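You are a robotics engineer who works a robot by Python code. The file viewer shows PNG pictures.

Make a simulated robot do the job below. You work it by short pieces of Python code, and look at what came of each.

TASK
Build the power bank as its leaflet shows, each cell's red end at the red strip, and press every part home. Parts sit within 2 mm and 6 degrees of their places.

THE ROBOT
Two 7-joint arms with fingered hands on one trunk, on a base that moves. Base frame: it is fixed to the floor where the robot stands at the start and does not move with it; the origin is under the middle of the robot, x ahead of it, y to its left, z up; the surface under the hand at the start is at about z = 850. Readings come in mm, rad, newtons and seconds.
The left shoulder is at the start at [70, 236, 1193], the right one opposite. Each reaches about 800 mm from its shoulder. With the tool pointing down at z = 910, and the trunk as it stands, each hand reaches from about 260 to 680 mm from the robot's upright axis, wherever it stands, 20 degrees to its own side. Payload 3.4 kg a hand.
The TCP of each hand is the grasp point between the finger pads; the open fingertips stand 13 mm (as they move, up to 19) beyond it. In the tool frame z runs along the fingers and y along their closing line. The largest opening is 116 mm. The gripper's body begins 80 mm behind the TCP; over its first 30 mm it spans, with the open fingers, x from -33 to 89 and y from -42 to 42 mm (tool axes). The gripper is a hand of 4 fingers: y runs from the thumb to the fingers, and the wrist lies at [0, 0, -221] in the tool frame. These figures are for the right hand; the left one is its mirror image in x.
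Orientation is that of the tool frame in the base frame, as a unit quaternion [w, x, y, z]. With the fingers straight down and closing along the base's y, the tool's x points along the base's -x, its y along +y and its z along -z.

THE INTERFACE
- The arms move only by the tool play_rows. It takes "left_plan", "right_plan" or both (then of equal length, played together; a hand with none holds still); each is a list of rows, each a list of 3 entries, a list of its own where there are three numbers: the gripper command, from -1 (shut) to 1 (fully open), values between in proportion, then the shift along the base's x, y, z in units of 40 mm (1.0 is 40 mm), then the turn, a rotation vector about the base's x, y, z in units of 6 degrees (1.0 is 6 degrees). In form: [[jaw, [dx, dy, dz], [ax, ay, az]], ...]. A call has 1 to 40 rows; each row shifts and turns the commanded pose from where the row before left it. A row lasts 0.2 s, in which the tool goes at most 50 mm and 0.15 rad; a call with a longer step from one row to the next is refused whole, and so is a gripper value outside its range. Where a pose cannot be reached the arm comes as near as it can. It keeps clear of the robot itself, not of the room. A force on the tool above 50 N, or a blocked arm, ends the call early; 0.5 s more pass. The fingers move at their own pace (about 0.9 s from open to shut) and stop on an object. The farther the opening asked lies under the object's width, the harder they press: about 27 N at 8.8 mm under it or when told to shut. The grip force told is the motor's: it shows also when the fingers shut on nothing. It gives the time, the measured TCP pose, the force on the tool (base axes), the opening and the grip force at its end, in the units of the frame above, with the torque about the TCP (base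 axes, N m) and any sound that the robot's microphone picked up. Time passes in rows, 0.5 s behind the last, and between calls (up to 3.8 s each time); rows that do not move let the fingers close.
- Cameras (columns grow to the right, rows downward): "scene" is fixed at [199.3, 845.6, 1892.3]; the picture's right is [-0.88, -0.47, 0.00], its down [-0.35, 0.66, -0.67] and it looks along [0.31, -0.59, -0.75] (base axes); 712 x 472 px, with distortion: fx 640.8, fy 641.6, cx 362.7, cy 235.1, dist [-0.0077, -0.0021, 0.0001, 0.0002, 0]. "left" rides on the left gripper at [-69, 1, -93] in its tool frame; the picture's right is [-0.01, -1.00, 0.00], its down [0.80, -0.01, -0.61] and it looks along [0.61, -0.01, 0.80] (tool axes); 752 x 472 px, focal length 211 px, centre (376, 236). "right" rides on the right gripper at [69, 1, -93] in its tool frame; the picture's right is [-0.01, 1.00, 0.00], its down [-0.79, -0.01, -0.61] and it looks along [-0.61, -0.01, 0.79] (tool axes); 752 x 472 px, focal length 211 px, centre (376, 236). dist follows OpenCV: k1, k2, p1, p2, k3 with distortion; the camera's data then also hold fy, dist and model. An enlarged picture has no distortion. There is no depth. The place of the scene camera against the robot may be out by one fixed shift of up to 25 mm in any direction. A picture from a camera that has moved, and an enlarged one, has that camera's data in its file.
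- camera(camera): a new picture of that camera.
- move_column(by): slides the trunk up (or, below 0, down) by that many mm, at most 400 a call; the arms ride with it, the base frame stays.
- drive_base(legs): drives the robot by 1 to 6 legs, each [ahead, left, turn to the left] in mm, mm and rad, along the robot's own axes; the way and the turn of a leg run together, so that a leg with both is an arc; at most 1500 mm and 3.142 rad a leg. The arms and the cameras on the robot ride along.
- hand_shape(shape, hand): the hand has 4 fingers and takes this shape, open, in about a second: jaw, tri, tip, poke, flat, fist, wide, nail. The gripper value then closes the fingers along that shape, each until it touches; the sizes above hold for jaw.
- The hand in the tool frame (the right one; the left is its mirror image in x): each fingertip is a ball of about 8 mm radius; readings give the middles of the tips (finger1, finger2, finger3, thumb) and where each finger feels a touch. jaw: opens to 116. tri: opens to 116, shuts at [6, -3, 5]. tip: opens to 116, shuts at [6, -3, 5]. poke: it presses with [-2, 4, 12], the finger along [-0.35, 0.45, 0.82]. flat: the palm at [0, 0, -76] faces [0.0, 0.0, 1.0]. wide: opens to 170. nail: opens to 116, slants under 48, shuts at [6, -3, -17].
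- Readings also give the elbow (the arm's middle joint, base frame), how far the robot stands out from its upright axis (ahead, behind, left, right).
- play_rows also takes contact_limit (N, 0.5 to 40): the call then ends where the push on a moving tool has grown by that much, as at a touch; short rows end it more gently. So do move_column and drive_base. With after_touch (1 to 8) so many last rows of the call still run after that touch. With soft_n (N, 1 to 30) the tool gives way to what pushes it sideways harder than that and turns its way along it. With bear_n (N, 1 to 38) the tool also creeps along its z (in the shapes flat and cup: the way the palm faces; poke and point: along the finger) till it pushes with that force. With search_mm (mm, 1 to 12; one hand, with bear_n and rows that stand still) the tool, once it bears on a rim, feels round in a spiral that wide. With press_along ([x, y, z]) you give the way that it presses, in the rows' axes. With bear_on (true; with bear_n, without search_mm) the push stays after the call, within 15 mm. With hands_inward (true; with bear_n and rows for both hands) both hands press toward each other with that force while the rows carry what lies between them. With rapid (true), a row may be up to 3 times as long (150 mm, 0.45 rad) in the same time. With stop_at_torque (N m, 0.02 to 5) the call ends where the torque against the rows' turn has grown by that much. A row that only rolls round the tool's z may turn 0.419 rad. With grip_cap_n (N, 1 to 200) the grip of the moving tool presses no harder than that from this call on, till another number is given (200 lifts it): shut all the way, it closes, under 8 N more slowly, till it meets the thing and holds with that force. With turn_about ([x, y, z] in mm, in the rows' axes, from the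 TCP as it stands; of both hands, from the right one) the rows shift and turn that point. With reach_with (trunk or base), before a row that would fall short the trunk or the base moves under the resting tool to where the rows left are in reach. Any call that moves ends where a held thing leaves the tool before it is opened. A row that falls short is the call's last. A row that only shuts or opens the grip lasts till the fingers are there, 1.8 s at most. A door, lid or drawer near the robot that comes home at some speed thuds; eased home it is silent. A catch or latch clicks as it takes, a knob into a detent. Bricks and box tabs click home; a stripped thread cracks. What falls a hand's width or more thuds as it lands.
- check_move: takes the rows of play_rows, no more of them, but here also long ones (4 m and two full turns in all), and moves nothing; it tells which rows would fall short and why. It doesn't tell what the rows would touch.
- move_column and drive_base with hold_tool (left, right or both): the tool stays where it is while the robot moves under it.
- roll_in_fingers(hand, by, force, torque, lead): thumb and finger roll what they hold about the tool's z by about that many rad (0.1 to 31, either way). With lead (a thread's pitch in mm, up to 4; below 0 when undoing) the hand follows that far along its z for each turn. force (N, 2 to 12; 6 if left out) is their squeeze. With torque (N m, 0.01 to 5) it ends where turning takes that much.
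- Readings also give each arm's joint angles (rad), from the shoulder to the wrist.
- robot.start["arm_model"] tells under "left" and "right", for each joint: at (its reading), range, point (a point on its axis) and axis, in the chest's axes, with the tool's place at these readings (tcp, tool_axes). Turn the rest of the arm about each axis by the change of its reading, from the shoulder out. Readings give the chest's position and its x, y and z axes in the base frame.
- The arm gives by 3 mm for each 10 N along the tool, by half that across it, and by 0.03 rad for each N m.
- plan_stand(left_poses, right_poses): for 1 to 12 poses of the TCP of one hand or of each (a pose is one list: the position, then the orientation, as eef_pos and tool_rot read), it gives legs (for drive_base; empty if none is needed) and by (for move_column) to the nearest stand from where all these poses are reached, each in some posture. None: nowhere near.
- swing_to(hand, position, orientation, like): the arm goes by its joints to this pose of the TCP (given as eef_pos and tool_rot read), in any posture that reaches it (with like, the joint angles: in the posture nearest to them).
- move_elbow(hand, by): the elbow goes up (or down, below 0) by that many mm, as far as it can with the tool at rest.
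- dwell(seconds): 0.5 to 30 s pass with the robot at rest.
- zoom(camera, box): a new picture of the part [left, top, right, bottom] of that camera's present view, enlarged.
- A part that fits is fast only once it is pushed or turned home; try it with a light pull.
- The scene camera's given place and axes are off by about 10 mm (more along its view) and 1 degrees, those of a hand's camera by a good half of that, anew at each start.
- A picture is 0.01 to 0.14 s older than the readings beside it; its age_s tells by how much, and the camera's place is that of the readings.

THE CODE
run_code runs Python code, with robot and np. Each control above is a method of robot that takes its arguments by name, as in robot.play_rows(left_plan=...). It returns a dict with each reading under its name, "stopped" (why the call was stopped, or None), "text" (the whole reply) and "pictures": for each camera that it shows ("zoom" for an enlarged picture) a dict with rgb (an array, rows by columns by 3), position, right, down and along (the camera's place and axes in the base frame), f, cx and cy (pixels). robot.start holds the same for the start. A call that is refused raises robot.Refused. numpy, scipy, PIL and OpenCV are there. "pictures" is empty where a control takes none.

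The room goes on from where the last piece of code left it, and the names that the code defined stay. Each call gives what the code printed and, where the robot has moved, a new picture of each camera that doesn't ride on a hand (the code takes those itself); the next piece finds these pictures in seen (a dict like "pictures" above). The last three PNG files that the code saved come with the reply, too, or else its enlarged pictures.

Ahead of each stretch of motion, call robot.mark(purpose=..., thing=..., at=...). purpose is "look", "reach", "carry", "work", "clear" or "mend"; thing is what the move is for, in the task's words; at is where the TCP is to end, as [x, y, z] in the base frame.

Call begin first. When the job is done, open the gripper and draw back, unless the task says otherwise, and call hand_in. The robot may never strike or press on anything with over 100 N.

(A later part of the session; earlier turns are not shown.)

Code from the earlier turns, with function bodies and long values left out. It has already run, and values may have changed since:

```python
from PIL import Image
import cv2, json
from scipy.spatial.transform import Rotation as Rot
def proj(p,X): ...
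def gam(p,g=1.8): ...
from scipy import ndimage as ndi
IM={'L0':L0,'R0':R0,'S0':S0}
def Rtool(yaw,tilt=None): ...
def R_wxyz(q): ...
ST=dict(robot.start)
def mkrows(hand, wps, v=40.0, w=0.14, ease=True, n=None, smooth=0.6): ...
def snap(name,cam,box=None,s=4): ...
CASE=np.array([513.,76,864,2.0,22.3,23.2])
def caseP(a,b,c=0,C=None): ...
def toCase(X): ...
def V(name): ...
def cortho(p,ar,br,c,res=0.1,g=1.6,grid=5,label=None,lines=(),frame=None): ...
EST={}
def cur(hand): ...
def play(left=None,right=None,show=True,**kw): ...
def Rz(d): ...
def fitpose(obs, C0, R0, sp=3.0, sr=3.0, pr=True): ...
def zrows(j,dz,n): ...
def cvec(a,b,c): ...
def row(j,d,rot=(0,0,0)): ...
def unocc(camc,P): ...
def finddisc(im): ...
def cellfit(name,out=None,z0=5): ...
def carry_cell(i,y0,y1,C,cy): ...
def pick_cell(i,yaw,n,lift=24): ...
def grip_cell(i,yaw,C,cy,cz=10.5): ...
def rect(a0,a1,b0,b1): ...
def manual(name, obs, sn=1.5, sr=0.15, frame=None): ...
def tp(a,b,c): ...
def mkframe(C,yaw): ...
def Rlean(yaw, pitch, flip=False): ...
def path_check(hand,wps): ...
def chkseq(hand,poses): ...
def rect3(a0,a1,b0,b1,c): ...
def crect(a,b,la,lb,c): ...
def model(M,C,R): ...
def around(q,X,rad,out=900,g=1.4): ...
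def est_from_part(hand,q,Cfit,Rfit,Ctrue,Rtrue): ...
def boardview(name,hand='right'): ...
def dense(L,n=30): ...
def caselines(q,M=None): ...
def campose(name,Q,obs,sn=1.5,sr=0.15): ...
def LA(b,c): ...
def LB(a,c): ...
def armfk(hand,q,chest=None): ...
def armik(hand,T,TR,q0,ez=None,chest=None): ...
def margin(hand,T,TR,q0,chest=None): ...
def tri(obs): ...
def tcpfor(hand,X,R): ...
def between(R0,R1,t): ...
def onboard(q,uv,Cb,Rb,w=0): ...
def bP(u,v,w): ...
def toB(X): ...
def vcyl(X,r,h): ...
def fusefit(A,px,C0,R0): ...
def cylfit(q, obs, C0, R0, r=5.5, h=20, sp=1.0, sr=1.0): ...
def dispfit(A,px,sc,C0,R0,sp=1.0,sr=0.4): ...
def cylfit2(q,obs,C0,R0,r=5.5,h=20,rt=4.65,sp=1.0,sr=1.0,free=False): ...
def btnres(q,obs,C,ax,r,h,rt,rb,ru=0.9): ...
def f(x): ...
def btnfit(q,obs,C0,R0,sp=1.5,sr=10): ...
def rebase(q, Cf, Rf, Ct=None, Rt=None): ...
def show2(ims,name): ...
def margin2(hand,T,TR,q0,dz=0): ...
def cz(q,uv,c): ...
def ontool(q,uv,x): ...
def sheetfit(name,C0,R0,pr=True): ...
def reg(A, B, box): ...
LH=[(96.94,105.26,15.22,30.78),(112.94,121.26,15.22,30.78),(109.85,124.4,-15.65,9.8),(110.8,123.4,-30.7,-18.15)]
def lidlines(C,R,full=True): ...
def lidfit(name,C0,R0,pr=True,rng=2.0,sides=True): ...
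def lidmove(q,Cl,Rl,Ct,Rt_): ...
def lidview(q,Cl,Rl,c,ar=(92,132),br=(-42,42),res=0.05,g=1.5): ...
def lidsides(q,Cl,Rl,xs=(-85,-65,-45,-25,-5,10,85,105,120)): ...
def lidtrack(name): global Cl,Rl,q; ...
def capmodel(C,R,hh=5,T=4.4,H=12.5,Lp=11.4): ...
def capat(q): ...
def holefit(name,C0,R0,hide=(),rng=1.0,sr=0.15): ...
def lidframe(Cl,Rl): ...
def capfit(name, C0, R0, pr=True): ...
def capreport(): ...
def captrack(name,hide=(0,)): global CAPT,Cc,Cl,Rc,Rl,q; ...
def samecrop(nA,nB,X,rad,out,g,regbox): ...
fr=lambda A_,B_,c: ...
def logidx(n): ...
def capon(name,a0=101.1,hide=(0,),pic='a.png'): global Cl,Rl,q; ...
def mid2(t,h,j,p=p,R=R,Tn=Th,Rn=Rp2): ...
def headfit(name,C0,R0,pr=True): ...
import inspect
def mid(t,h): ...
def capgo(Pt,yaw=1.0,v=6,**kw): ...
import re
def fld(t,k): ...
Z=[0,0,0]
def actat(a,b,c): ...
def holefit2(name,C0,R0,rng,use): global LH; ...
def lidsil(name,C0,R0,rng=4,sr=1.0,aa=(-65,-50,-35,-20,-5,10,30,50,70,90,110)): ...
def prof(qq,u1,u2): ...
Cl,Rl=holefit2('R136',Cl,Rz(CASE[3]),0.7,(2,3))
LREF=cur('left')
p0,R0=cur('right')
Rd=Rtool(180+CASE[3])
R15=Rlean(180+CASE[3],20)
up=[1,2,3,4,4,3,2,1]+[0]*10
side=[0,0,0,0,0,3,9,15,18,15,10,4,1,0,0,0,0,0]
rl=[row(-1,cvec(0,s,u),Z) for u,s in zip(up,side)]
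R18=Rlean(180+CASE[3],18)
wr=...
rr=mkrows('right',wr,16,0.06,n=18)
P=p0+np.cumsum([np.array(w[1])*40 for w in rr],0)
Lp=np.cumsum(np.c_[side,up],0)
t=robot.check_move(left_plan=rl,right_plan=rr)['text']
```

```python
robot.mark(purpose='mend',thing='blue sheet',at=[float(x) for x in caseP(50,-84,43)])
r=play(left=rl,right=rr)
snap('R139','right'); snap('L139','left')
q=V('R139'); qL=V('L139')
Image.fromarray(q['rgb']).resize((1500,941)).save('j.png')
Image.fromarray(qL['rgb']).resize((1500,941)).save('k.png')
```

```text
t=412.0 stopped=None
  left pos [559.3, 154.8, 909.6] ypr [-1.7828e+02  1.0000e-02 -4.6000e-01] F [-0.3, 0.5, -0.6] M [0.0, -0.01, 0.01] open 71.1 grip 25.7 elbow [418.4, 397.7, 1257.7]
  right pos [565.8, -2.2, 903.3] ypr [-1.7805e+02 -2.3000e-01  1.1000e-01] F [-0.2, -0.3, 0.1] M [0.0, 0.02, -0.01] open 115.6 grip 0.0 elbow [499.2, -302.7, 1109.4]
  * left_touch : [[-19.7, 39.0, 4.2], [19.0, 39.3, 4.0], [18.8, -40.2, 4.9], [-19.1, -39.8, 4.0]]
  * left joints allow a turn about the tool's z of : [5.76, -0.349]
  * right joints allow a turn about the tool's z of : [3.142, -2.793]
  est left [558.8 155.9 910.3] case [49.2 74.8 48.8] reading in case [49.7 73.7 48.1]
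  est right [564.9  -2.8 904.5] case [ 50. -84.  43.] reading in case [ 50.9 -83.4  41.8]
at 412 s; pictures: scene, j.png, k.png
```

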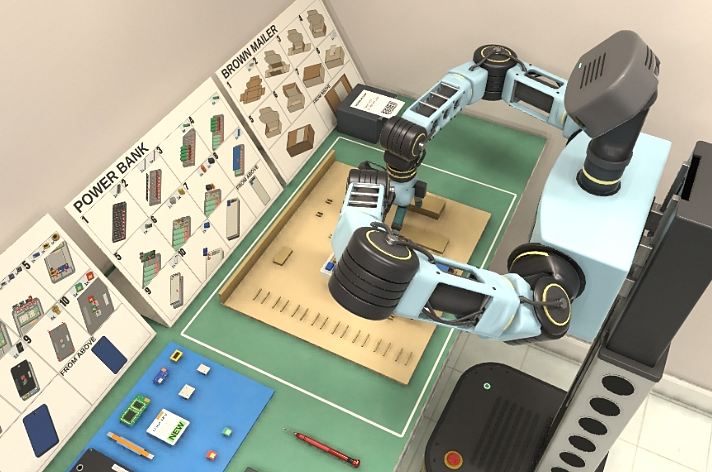

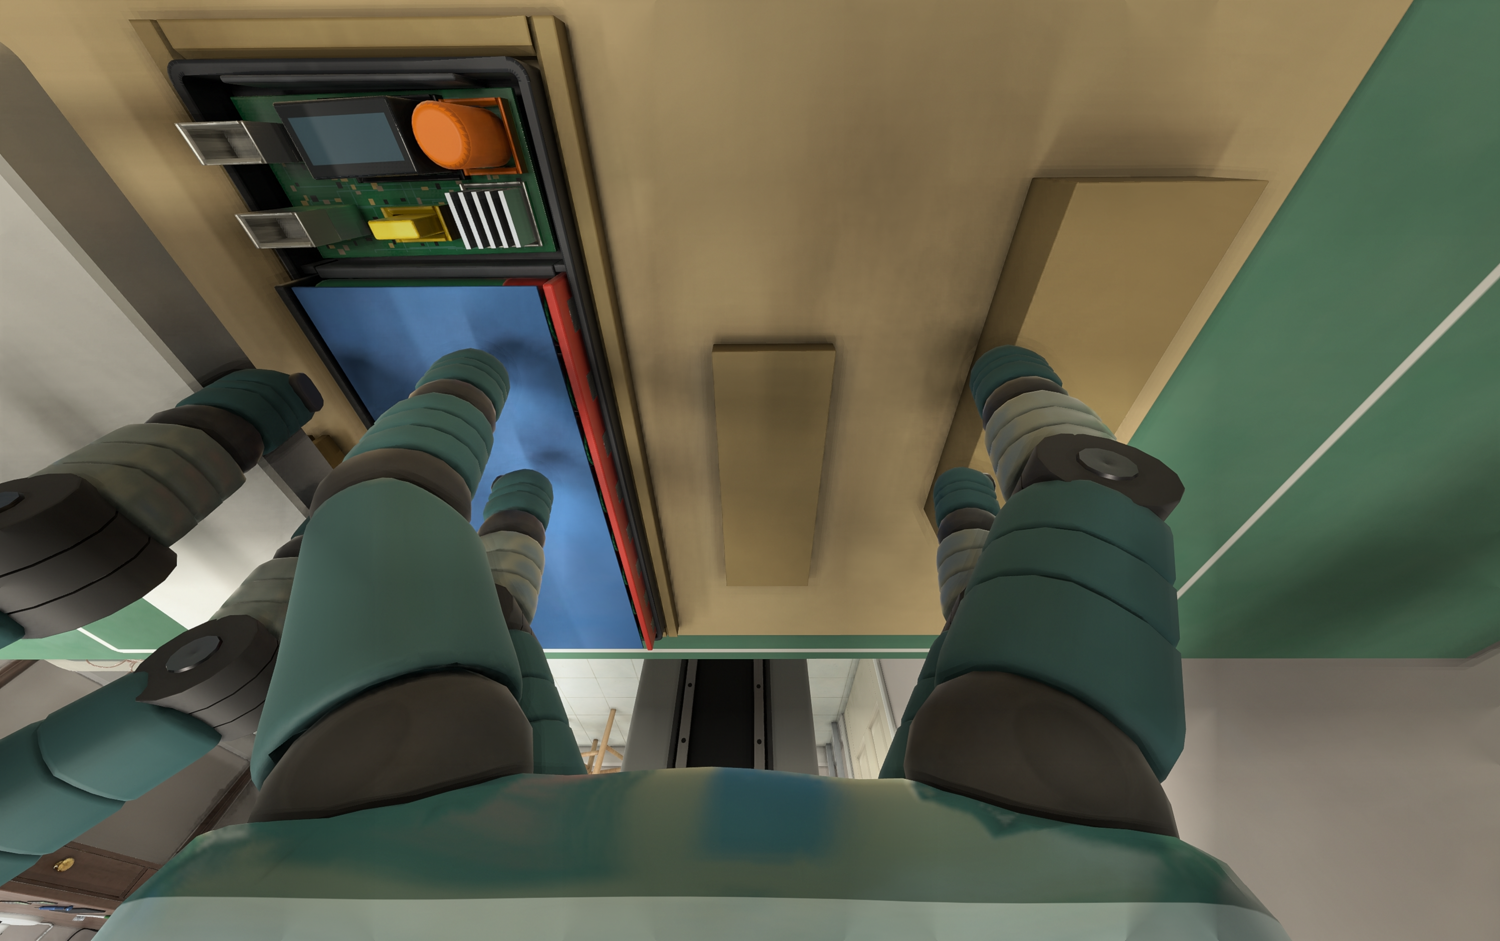

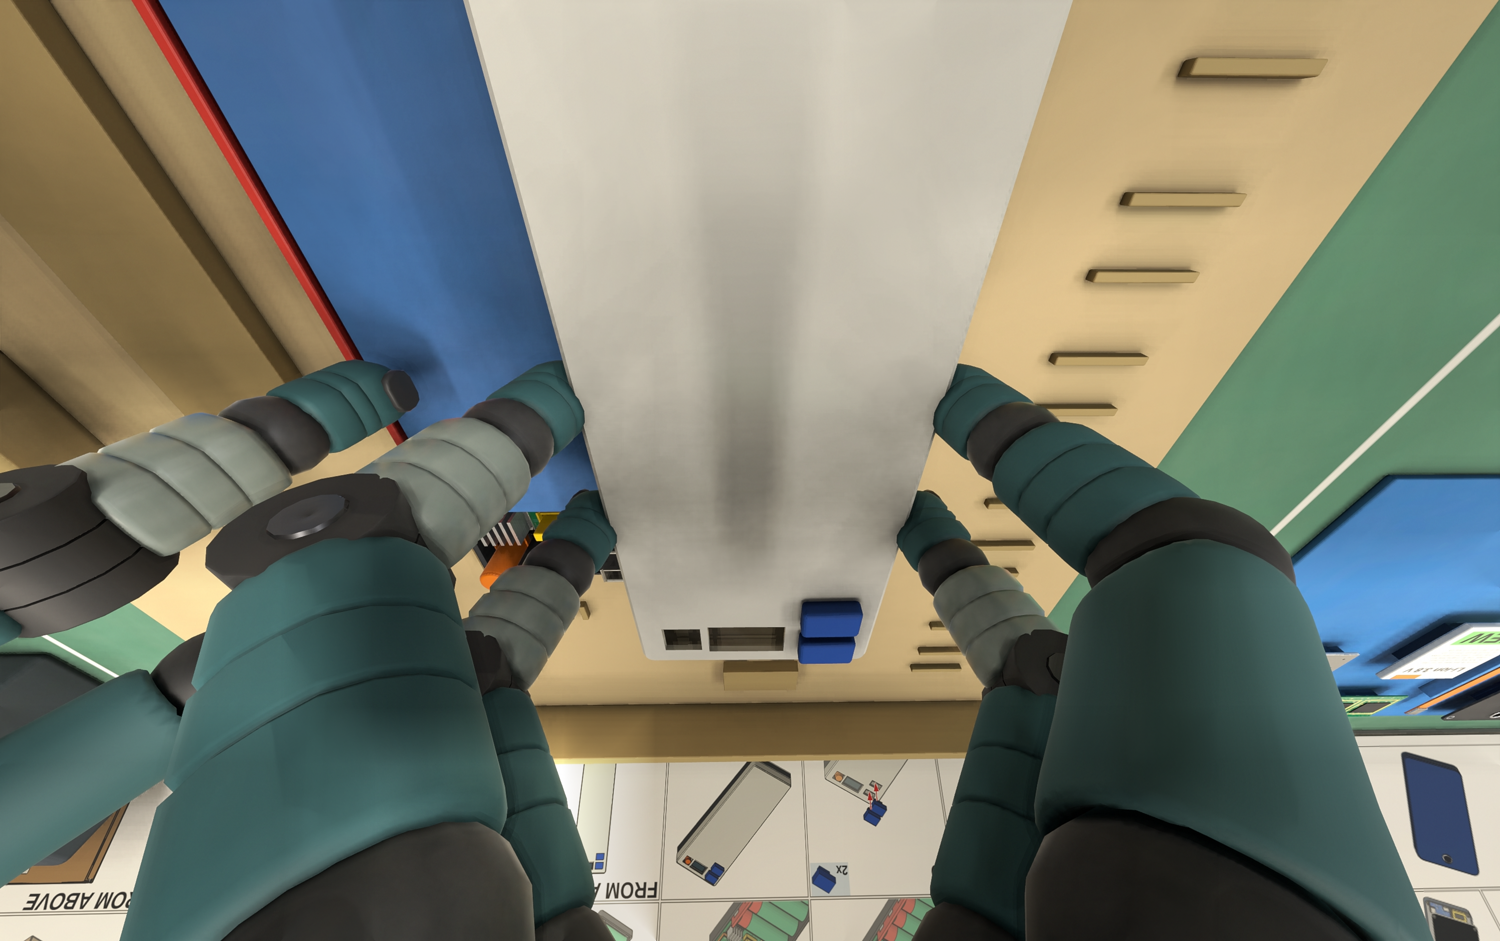

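```python
q=V('R139'); qL=V('L139')
a=cortho(q,(20,135),(-45,45),20.5,0.12,1.5,10)
pR=np.array(ST['right_eef_pos']); RR=R_wxyz(ST['right_tool_rot']); tips=pR+RR.apply(np.array(ST['right_fingertips'])); print(np.round(toCase(tips),1))
b=around(qL,tips[2],22,950,g=1.3)['rgb']
show2([a,b],'j.png')
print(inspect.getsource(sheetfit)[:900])
```

```text
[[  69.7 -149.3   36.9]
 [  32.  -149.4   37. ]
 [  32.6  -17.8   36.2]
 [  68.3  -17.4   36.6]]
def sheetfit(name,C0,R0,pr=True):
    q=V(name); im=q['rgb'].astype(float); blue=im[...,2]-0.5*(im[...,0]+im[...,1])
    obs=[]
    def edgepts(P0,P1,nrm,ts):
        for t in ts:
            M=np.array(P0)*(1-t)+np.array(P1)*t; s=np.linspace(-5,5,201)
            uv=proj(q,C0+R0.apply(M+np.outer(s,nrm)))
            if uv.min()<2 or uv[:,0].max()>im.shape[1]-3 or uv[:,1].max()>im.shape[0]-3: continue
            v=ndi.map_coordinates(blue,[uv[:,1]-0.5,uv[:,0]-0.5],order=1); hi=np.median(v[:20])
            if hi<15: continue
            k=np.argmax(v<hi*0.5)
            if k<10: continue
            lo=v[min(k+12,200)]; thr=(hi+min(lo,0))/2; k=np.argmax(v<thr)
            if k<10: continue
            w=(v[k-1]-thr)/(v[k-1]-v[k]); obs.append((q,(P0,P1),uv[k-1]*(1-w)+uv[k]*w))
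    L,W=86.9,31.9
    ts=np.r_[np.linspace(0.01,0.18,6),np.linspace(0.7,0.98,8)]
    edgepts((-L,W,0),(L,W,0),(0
at 412 s; pictures: j.png
```

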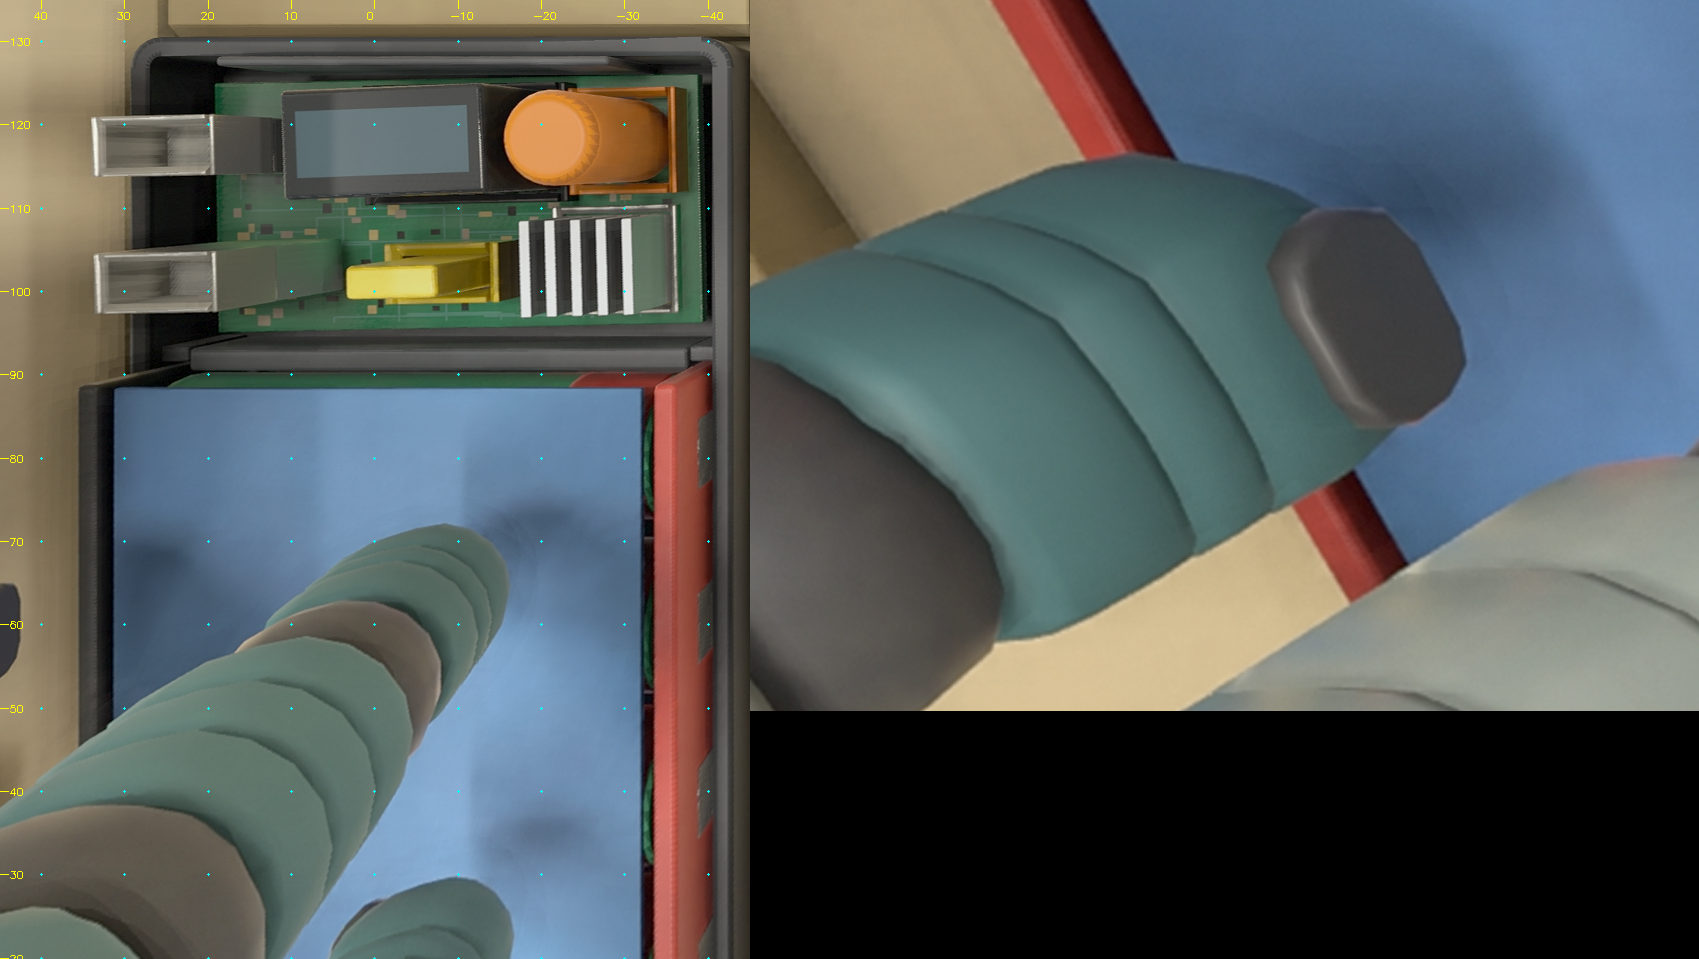

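```python
robot.mark(purpose='work',thing='blue sheet',at=[float(x) for x in caseP(50,-84,32)])
r=play(right=zrows(1,-7,2)+zrows(1,-12,10),contact_limit=9)
print(ST['right_fingertips'])
snap('R140','right'); snap('L140','left')
q=V('R140'); qL=V('L140')
a=cortho(q,(20,135),(-45,45),20.5,0.12,1.5,10)
pR=np.array(ST['right_eef_pos']); RR=R_wxyz(ST['right_tool_rot']); tips=pR+RR.apply(np.array(ST['right_fingertips']))
show2([a,around(qL,tips[2],22,950,g=1.3)['rgb']],'j.png')
```

```text
t=415.1 stopped=stopped in row 12 (right hand): the force on the tool changed by as much as was asked; the commanded pose now lies on the row's line, as far along as the tool got
  left pos [559.2, 154.7, 909.7] ypr [-1.7828e+02  1.0000e-02 -4.6000e-01] F [-0.3, -0.5, 0.2] M [0.01, 0.01, -0.01] open 71.1 grip 26.3 elbow [418.4, 397.7, 1257.7]
  right pos [564.5, -2.9, 888.7] ypr [-178.05    0.24   -0.8 ] F [0.9, -0.6, 3.9] M [0.25, -0.02, 0.01] open 114.3 grip 0.0 elbow [496.0, -304.3, 1106.5]
  * left_touch : [[-19.0, 39.3, 4.5], [18.6, 39.1, 4.2], [18.2, -39.6, 6.3], [-20.0, -40.0, 4.5]]
  * right_touch : [None, None, [-18.3, -65.7, 11.0], [18.5, -64.4, 11.0]]
  * right joints allow a turn about the tool's z of : [3.142, -2.793]
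  * stopped in row 12 (right hand) : the force on the tool changed by as much as was asked; the commanded pose now lies on the row's line, as far along as the tool got
  est right [564.5  -2.9 888.7] case [ 49.6 -84.1  27.2] reading in case [ 49.6 -84.1  27.2]
[[18.8, 65.9, 5.0], [-18.9, 66.0, 5.0], [-18.3, -65.6, 5.6], [18.7, -65.0, 3.9]]
at 415 s; pictures: scene, j.png
```

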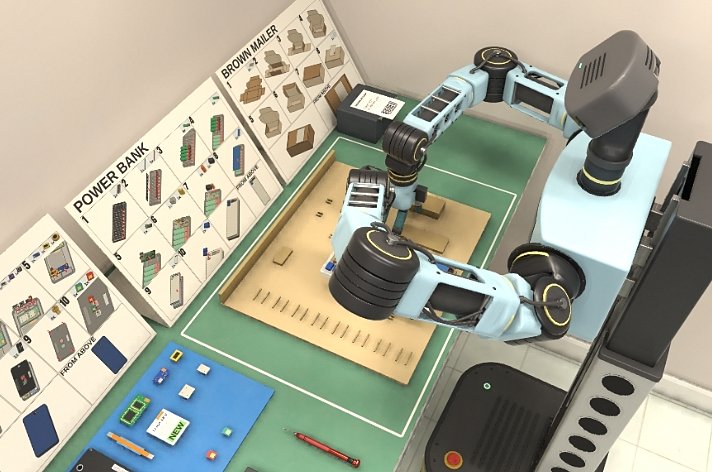

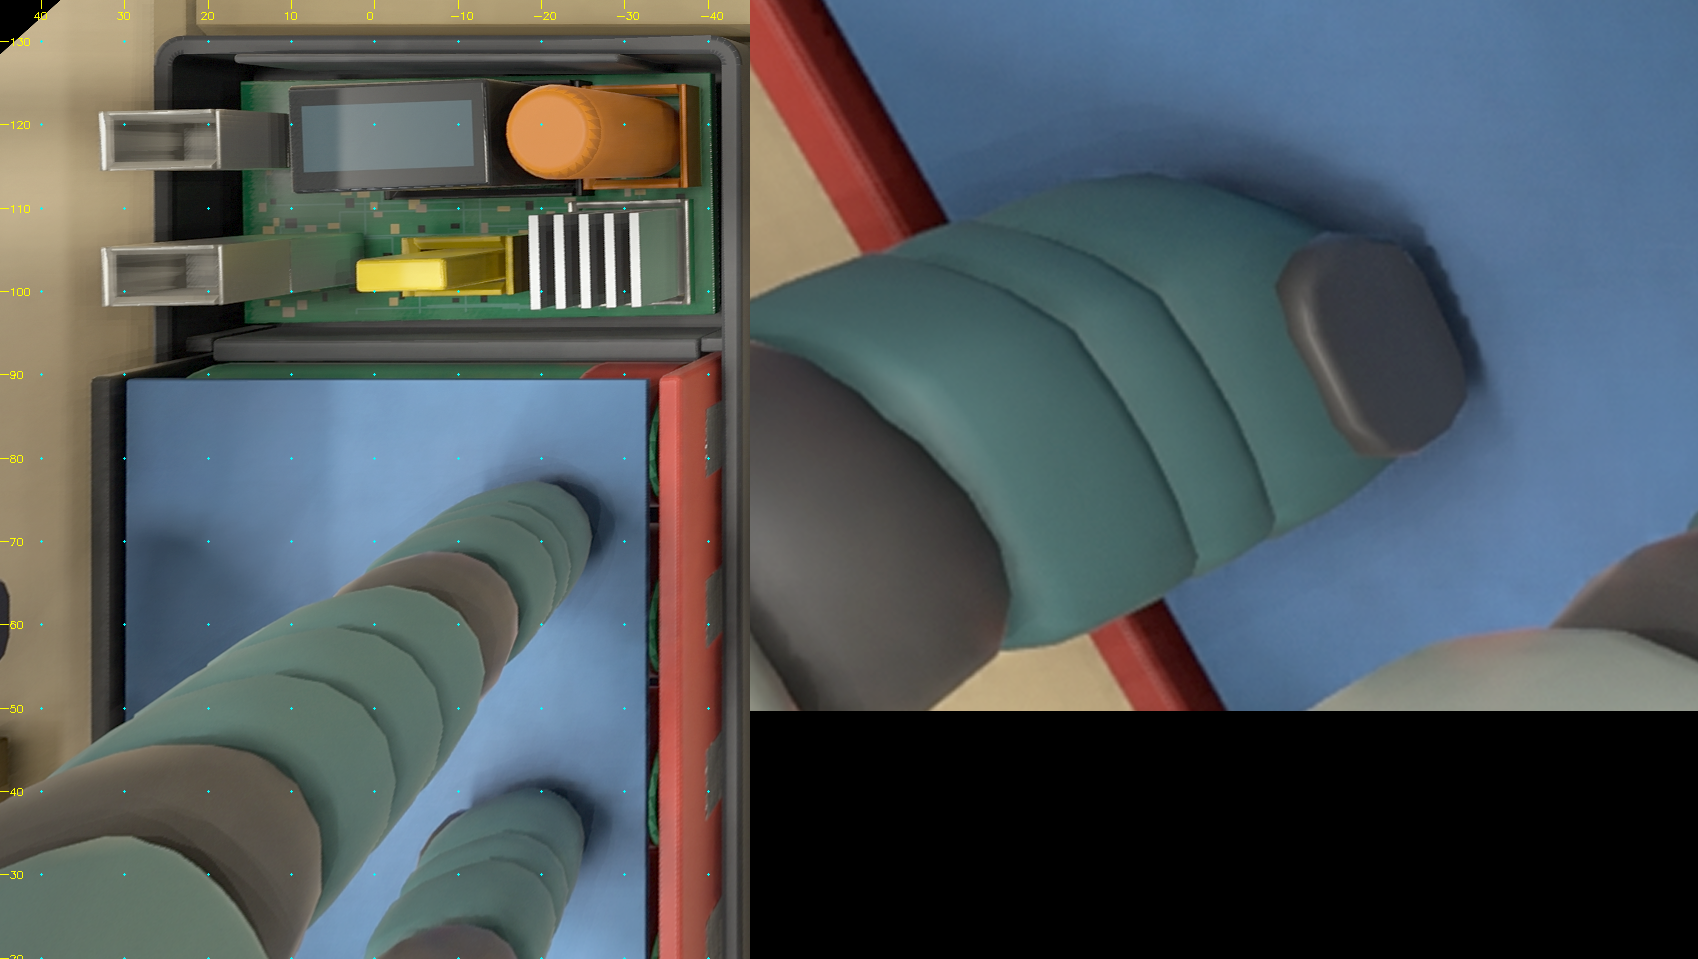

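```python
q=V('R140')
show2([cortho(q,(0,135),(-230,-120),c,0.2,1.3,10,label='c=%g'%c) for c in (0,8,16)],'j.png')
print(np.round(toCase(tips),1))
```

```text
[[  68.4 -149.9   21.4]
 [  30.7 -150.    21.2]
 [  31.3  -18.4   22.5]
 [  68.3  -19.    24.3]]
at 415 s; pictures: j.png
```

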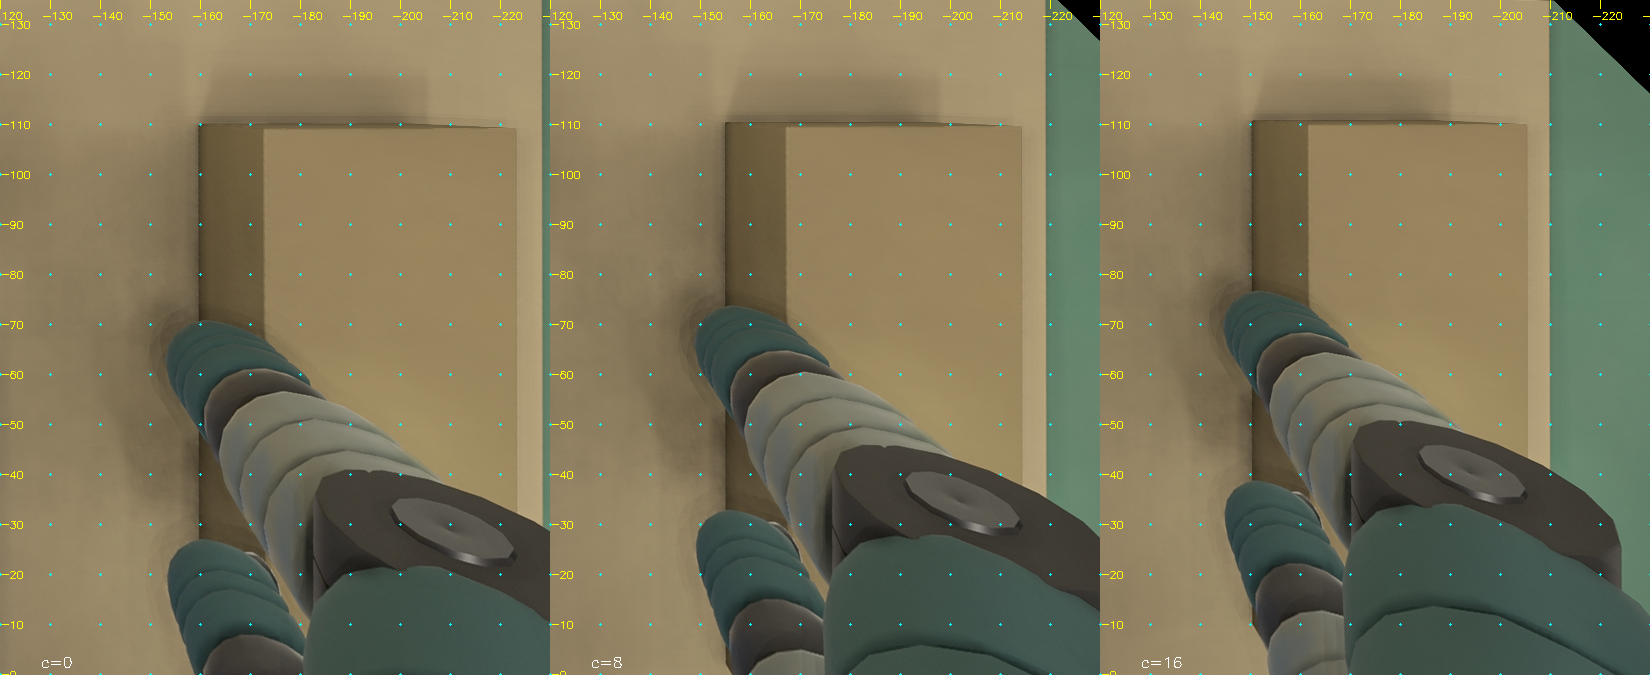

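```python
robot.mark(purpose='work',thing='blue sheet',at=[float(x) for x in caseP(50,-84,24)])
r=play(right=zrows(1,-16,10),contact_limit=15)
print(ST['right_fingertips'])
snap('R141','right'); snap('L141','left')
q=V('R141'); qL=V('L141')
a=cortho(q,(20,135),(-45,45),19,0.12,1.5,10)
pR=np.array(ST['right_eef_pos']); RR=R_wxyz(ST['right_tool_rot']); tips=pR+RR.apply(np.array(ST['right_fingertips']))
show2([a,around(qL,tips[2],22,950,g=1.3)['rgb']],'j.png')
```

```text
t=417.1 stopped=stopped in row 8 (right hand): the force on the tool changed by as much as was asked; the commanded pose now lies on the row's line, as far along as the tool got
  left pos [559.2, 154.8, 909.7] ypr [-1.7828e+02  1.0000e-02 -4.6000e-01] F [0.0, -0.2, -1.7] M [0.01, -0.04, 0.01] open 71.1 grip 25.6 elbow [420.6, 397.7, 1255.9]
  right pos [565.6, -2.5, 888.3] ypr [-177.83    0.4    -2.74] F [-0.3, -0.5, 4.7] M [0.25, 0.04, 0.02] open 115.9 grip 0.0 elbow [495.5, -313.5, 1100.4]
  * left_touch : [[-18.6, 39.3, 4.0], [18.9, 38.5, 3.7], [19.3, -40.0, 4.9], [-19.1, -39.5, 3.7]]
  * right_touch : [None, None, [-19.3, -63.7, 12.2], [18.4, -65.3, 12.3]]
  * right joints allow a turn about the tool's z of : [3.142, -2.793]
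  * stopped in row 8 (right hand) : the force on the tool changed by as much as was asked; the commanded pose now lies on the row's line, as far along as the tool got
  est right [565.6  -2.5 888.3] case [ 50.7 -83.7  26.8] reading in case [ 50.7 -83.7  26.8]
[[18.8, 65.9, 5.0], [-18.9, 66.0, 5.0], [-19.1, -64.5, 5.1], [18.6, -65.5, 5.5]]
at 417 s; pictures: scene, j.png
```

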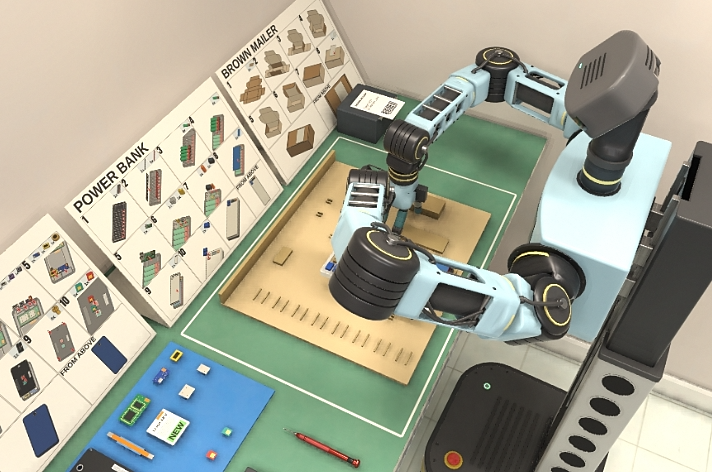

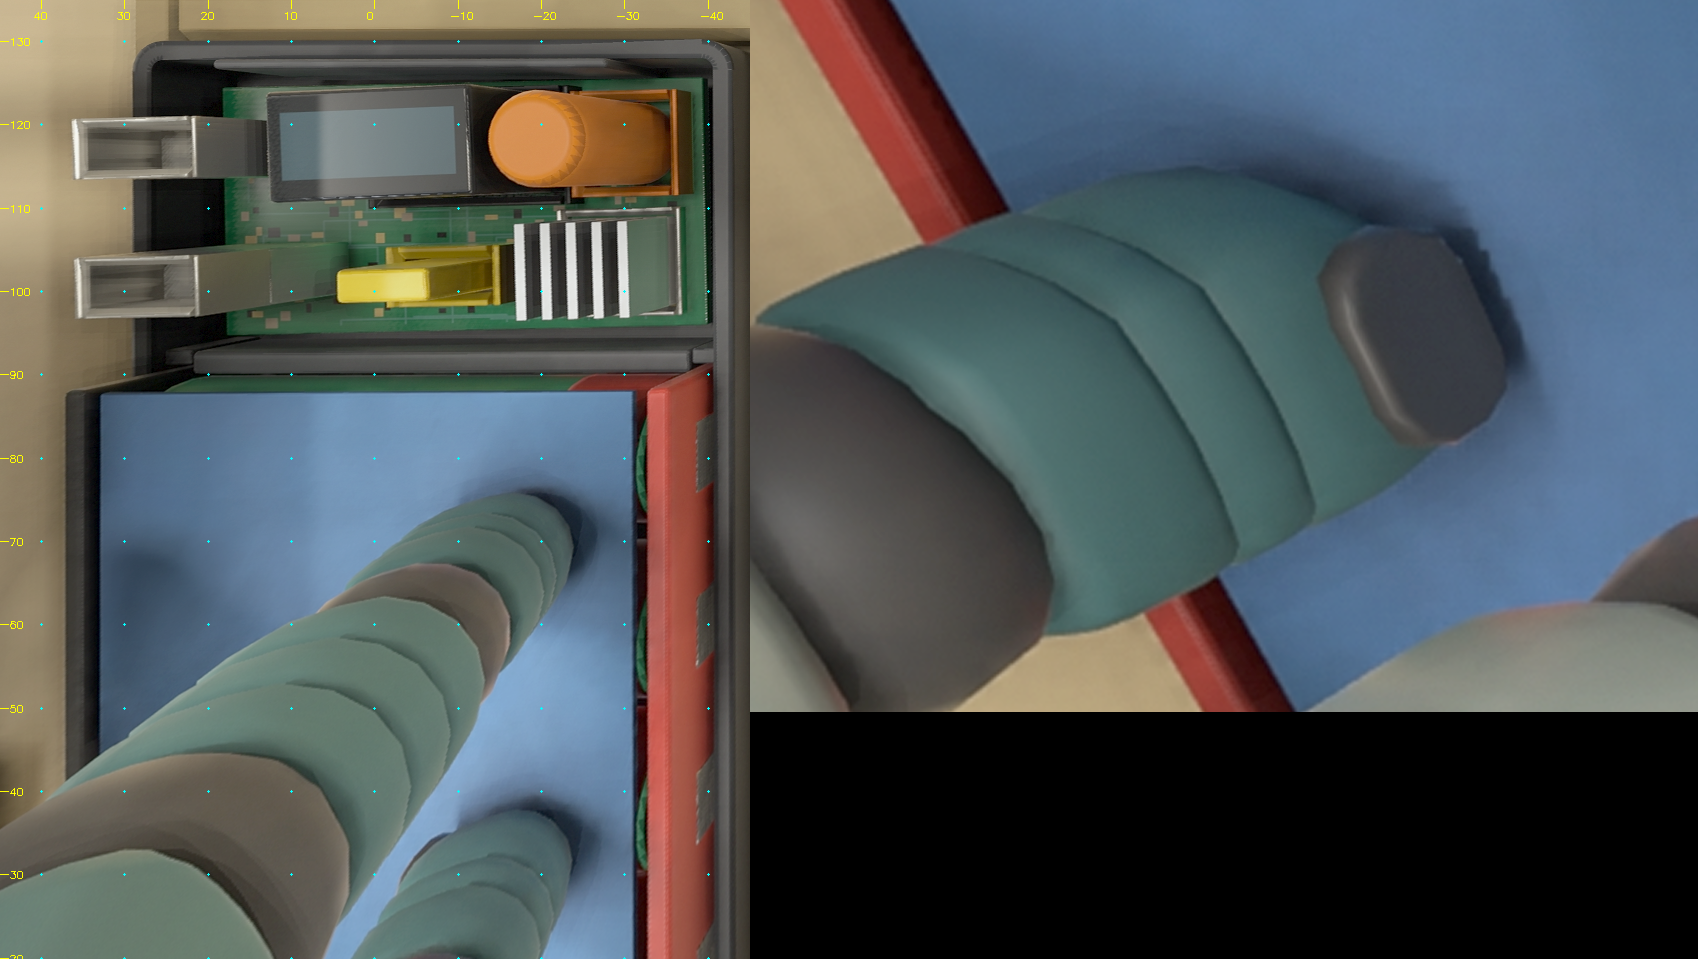

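```python
for n,c in (('R139',19.3),('R140',18.1),('R141',19.2)):
    qq=V(n); out=[]
    for a in (85,78,-20,-60):
        bs=np.arange(-40,-26,0.02); uv=proj(qq,caseP(np.full_like(bs,a),bs,c)); im=qq['rgb'].astype(float)
        v=np.stack([ndi.map_coordinates(im[...,k],[uv[:,1]-.5,uv[:,0]-.5],order=1) for k in range(3)],1)
        blue=v[:,2]-v[:,0]; red=v[:,0]-v[:,1]
        kb=np.argmax(blue>0.5*blue[-50:].mean()); rmax=red.max(); kr=np.where(red>0.62*rmax)[0].max()
        out.append((round(bs[kb],2),round(bs[kr],2),round(bs[kb]-bs[kr],2)))
    print(n,out)
qq=V('L130'); c=qq['rgb'][int(470*1.88):int(620*1.88),int(1360*1.88):int(1490*1.88)]
i1=cv2.resize(gam(c,1.2),None,fx=3.2,fy=3.2,interpolation=cv2.INTER_CUBIC)
Image.fromarray(i1).save('j.png')
print([k for k in IM if not re.match(r'[RL]\d+$',k)])
```

```text
R139 [(np.float64(-31.38), np.float64(-33.04), np.float64(1.66)), (np.float64(-31.38), np.float64(-33.04), np.float64(1.66)), (np.float64(-31.32), np.float64(-33.06), np.float64(1.74)), (np.float64(-31.26), np.float64(-33.08), np.float64(1.82))]
R140 [(np.float64(-31.18), np.float64(-32.88), np.float64(1.7)), (np.float64(-31.2), np.float64(-32.86), np.float64(1.66)), (np.float64(-31.02), np.float64(-32.88), np.float64(1.86)), (np.float64(-30.96), np.float64(-32.88), np.float64(1.92))]
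R141 [(np.float64(-31.0), np.float64(-32.9), np.float64(1.9)), (np.float64(-31.06), np.float64(-32.9), np.float64(1.84)), (np.float64(-31.2), np.float64(-33.0), np.float64(1.8)), (np.float64(-31.24), np.float64(-33.08), np.float64(1.84))]
['S0', 'L0f', 'R0f', 'R1f', 'S1', 'L1z', 'R1z', 'L1s', 'R1s', '_t', 'S2', 'c', 'H1', 'H2', 'H3', 'R20z', 'H4', 'H5', 'H6', 'H7', 'S3', 'S4', 'R21z', 'S5', 'S30', 'S31', 'S32', 'S33', 'S34', 'S35', 'S36', 'S37', 'S38', 'S40', 'S41']
at 417 s; pictures: j.png
```

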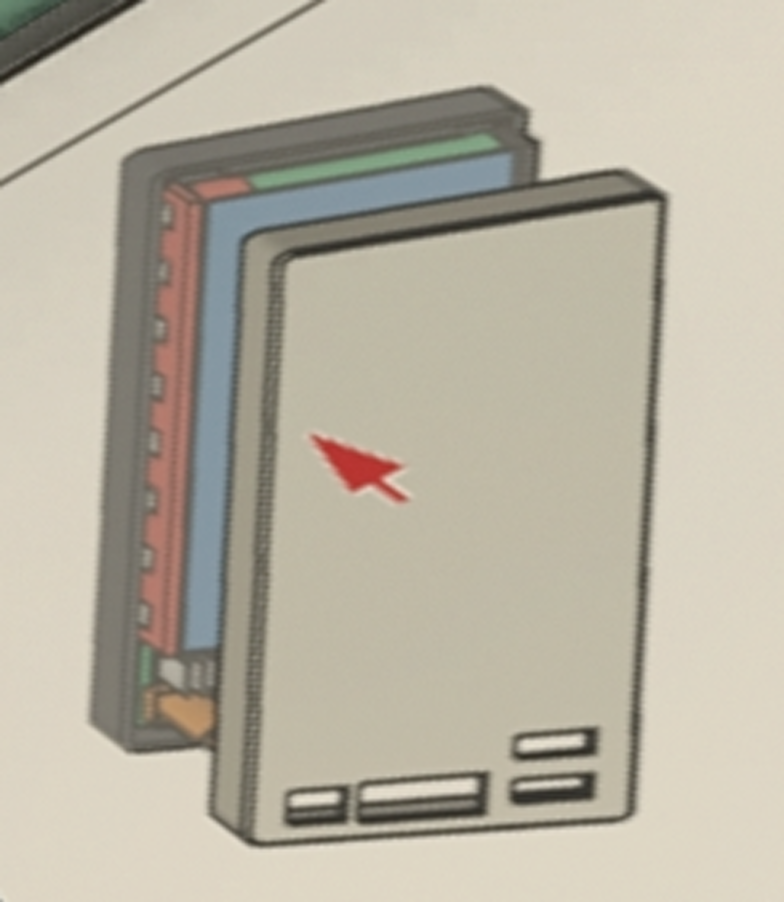

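```python
def lidL(name,C0,R0):
    C,R=C0,R0
    for rng in (3,1.5): C,R=fitpose(lidsil(name,C,R,rng,aa=(-20,-5,10,20,45,55,80,90,105,120)),C,R,sp=3,sr=2,pr=False)
    return C,R
def holefitL(name,C,R):
    import io,contextlib
    with contextlib.redirect_stdout(io.StringIO()):
        for rng in (3,1.2,0.7): C,R=holefit(name,C,R,hide=(0,1),rng=rng,sr=0.05)
    return C,R
ims=[]; LID={}
for n,off in (('L135',(0,0,0)),('L138',(0,0,4.2)),('L139',(0,75,24.2))):
    qq=V(n); C,R=lidL(n,caseP(-1.5+off[0],off[1],25+off[2]),Rz(CASE[3])); C,R=holefitL(n,C,R); LID[n]=(C,R)
    print(n,np.round(toCase(C),2),np.round((Rz(-CASE[3])*R).as_euler('ZYX',degrees=True),2),'in tool',np.round(qq['TR'].inv().apply(C-qq['T']),2),np.round((qq['TR'].inv()*R).as_euler('ZYX',degrees=True),2))
    ims.append(cortho(qq,(90,135),(0,42),0,0.07,1.4,2,frame=lidframe(C,R),lines=[[(x0,y0),(x1,y0),(x1,y1),(x0,y1),(x0,y0)] for x0,x1,y0,y1 in LH]))
show2(ims,'j.png')
```

```text
L135 [-1.44 -0.71 24.08] [ 0.11 -0.04  0.86] in tool [-48.98  -0.07  -2.36] [-3.6000e-01  8.0000e-02 -1.7931e+02]
L138 [-1.09 -1.13 28.99] [ 0.11  0.19 -0.03] in tool [-48.57  -0.09  -1.98] [-3.2000e-01 -1.2000e-01  1.7965e+02]
L139 [-1.66 74.91 50.11] [ 0.13 -0.    0.1 ] in tool [-49.05  -0.16  -2.08] [-3.3000e-01  3.0000e-02  1.7977e+02]
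at 417 s; pictures: j.png
```

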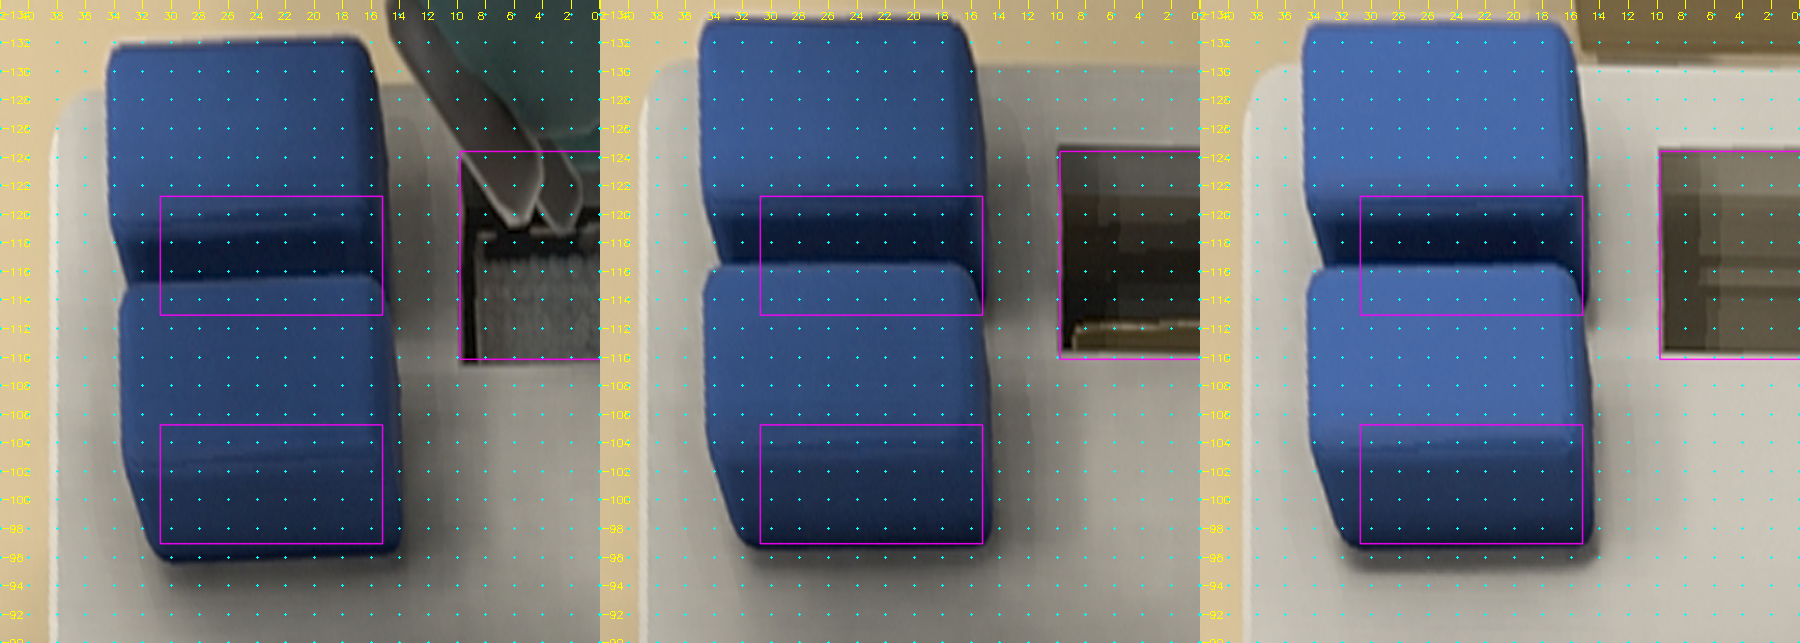

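```python
p0,R0=cur('right')
robot.mark(purpose='work',thing='blue sheet',at=[float(x) for x in caseP(0,-74,30)])
Rd2=Rot.from_rotvec(np.radians(0.45)*cvec(1,0,0))*Rd
wr=[(p0+[0,0,11],between(R0,Rd,0.5),1),(caseP(25,-79,41),Rd,1),(caseP(0,-74,39),Rd,1)]
rr=mkrows('right',wr,18,0.05)
t=robot.check_move(right_plan=rr+zrows(1,-18,3))['text']; print(t)
if t.startswith('every row'):
    r=play(right=rr)
    if not r.get('heard'):
        r=play(right=zrows(1,-5,1)+zrows(1,-14,9),contact_limit=10)
    snap('R142','right')
    Image.fromarray(cortho(V('R142'),(-30,110),(-45,45),19,0.15,1.5,10)).save('j.png')
```

```text
every row is in reach
right fingertips at the last pose, as now bent (base frame): [[536.0, -61.0, 877.0], [498.0, -62.0, 877.0], [494.0, 69.0, 875.0], [531.0, 70.0, 874.0]]
t=418.8 stopped=None
  left pos [559.4, 154.8, 909.7] ypr [-178.28   -0.22   -0.35] F [0.5, 0.0, -1.3] M [0.0, -0.02, 0.0] open 72.4 grip 25.8 elbow [420.6, 395.4, 1256.6]
  right pos [514.9, 5.8, 899.5] ypr [-1.7851e+02 -1.2000e-01  8.0000e-01] F [-0.2, 0.6, -0.5] M [0.0, -0.04, 0.02] open 115.6 grip 0.0 elbow [499.1, -298.0, 1110.6]
  * left_touch : [[-18.9, 39.2, 4.2], [18.4, 38.4, 4.9], [19.6, -40.3, 4.5], [-19.3, -39.6, 4.8]]
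  * right joints allow a turn about the tool's z of : [2.967, -2.967]
  est right [514.6   5.5 900.5] case [  0. -74.  39.] reading in case [  0.3 -73.7  38. ]
t=420.9 stopped=stopped in row 8 (right hand): the force on the tool changed by as much as was asked; the commanded pose now lies on the row's line, as far along as the tool got
  left pos [559.3, 155.0, 909.6] ypr [-178.28   -0.22   -0.35] F [0.6, -1.2, -0.8] M [0.0, 0.01, 0.01] open 72.4 grip 26.3 elbow [418.3, 395.7, 1252.8]
  right pos [514.8, 4.7, 890.8] ypr [-178.4    -0.22   -0.35] F [-0.5, 0.6, 4.1] M [0.21, 0.01, 0.04] open 115.5 grip 0.0 elbow [498.0, -304.3, 1101.5]
  * left_touch : [[-18.5, 38.6, 4.0], [18.7, 39.0, 4.6], [19.0, -40.2, 4.4], [-19.8, -40.0, 4.0]]
  * right_touch : [None, None, [-19.0, -65.8, 12.3], [19.1, -65.9, 10.5]]
  * right joints allow a turn about the tool's z of : [2.967, -2.967]
  * stopped in row 8 (right hand) : the force on the tool changed by as much as was asked; the commanded pose now lies on the row's line, as far along as the tool got
  est right [514.8   4.7 890.8] case [  0.2 -74.8  29.3] reading in case [  0.2 -74.8  29.3]
at 421 s; pictures: scene, j.png
```

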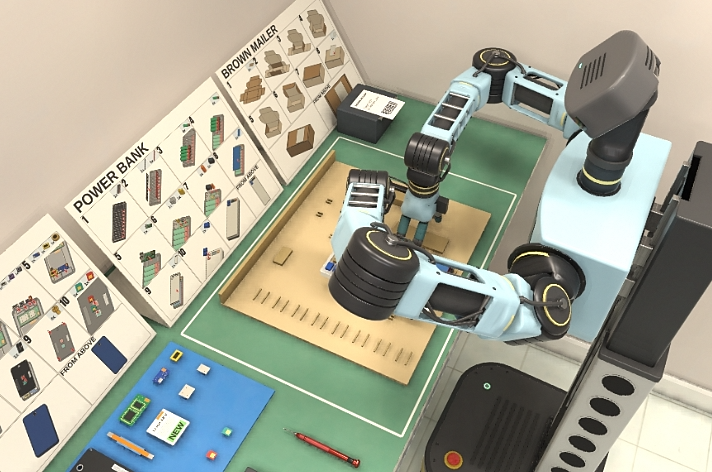

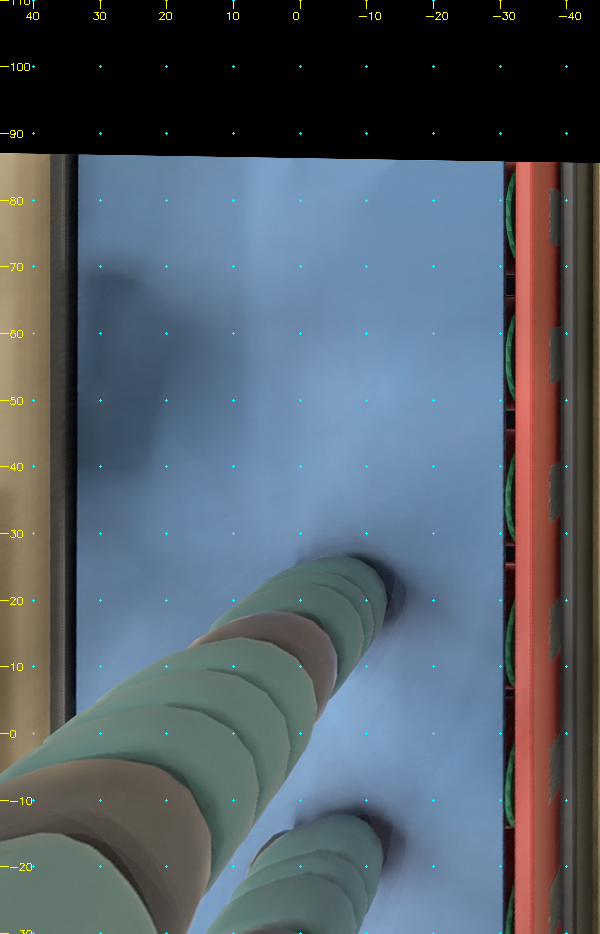

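```python
p0,R0=cur('right')
R10=Rlean(180+CASE[3],10)
wr=[(p0+[0,0,16],Rd,1),(caseP(60,-82,64),Rd,1),(caseP(122,-70,80),between(Rd,R10,0.7),1),(caseP(124,8,80),R10,1)]
rr=mkrows('right',wr,24,0.08)
P=p0+np.cumsum([np.array(w[1])*40 for w in rr],0); print(np.round(toCase(P)))
t=robot.check_move(right_plan=rr)['text']; print(t)
```

```text
[[  0. -75.  37.]
 [ 13. -76.  49.]
 [ 35. -79.  56.]
 [ 57. -81.  63.]
 [ 79. -78.  69.]
 [102. -74.  75.]
 [119. -65.  79.]
 [123. -44.  80.]
 [123. -21.  80.]
 [124.   0.  80.]
 [124.   8.  80.]]
every row is in reach
right fingertips at the last pose, as now bent (base frame): [[656.0, 26.0, 934.0], [619.0, 25.0, 940.0], [614.0, 157.0, 938.0], [651.0, 158.0, 931.0]]
at 421 s; pictures: scene
```

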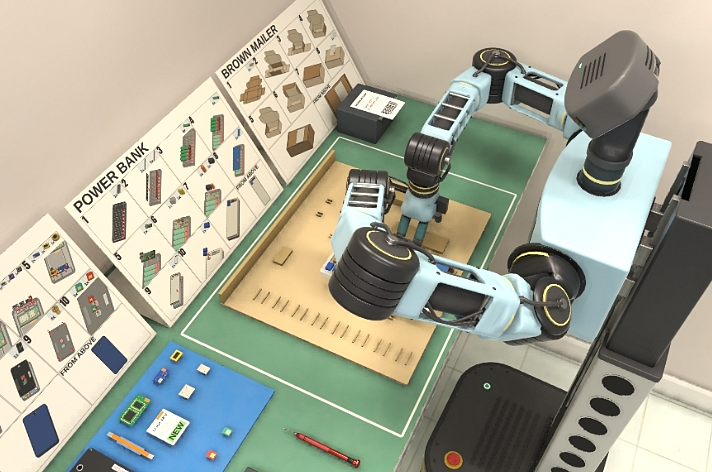

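```python
robot.mark(purpose='reach',thing='caps',at=[float(x) for x in caseP(124,8,80)])
r=play(right=rr)
snap('R143','right',s=6,box=[226,60,526,300]); snap('L143','left')
q=V('R143')
Image.fromarray(gam(q['rgb'],1.3)).resize((1500,1200)).save('j.png')
```

```text
t=423.7 stopped=None
  left pos [559.3, 155.0, 909.6] ypr [-1.7828e+02 -1.1000e-01 -3.5000e-01] F [0.4, 0.7, -0.1] M [0.01, 0.0, 0.0] open 72.4 grip 25.6 elbow [417.2, 395.0, 1257.7]
  right pos [635.8, 91.9, 940.1] ypr [-177.83   -9.78    1.54] F [0.3, 0.3, -0.6] M [0.01, -0.01, 0.02] open 115.6 grip 0.0 elbow [498.7, -152.2, 1131.5]
  * left_touch : [[-18.9, 39.0, 4.5], [19.0, 38.7, 4.1], [19.1, -39.6, 5.6], [-19.7, -40.1, 3.7]]
  * right joints allow a turn about the tool's z of : [3.491, -2.443]
  est right [635.8  91.6 941.5] case [124.   8.  80.] reading in case [124.    8.3  78.6]
at 424 s; pictures: scene, j.png
```

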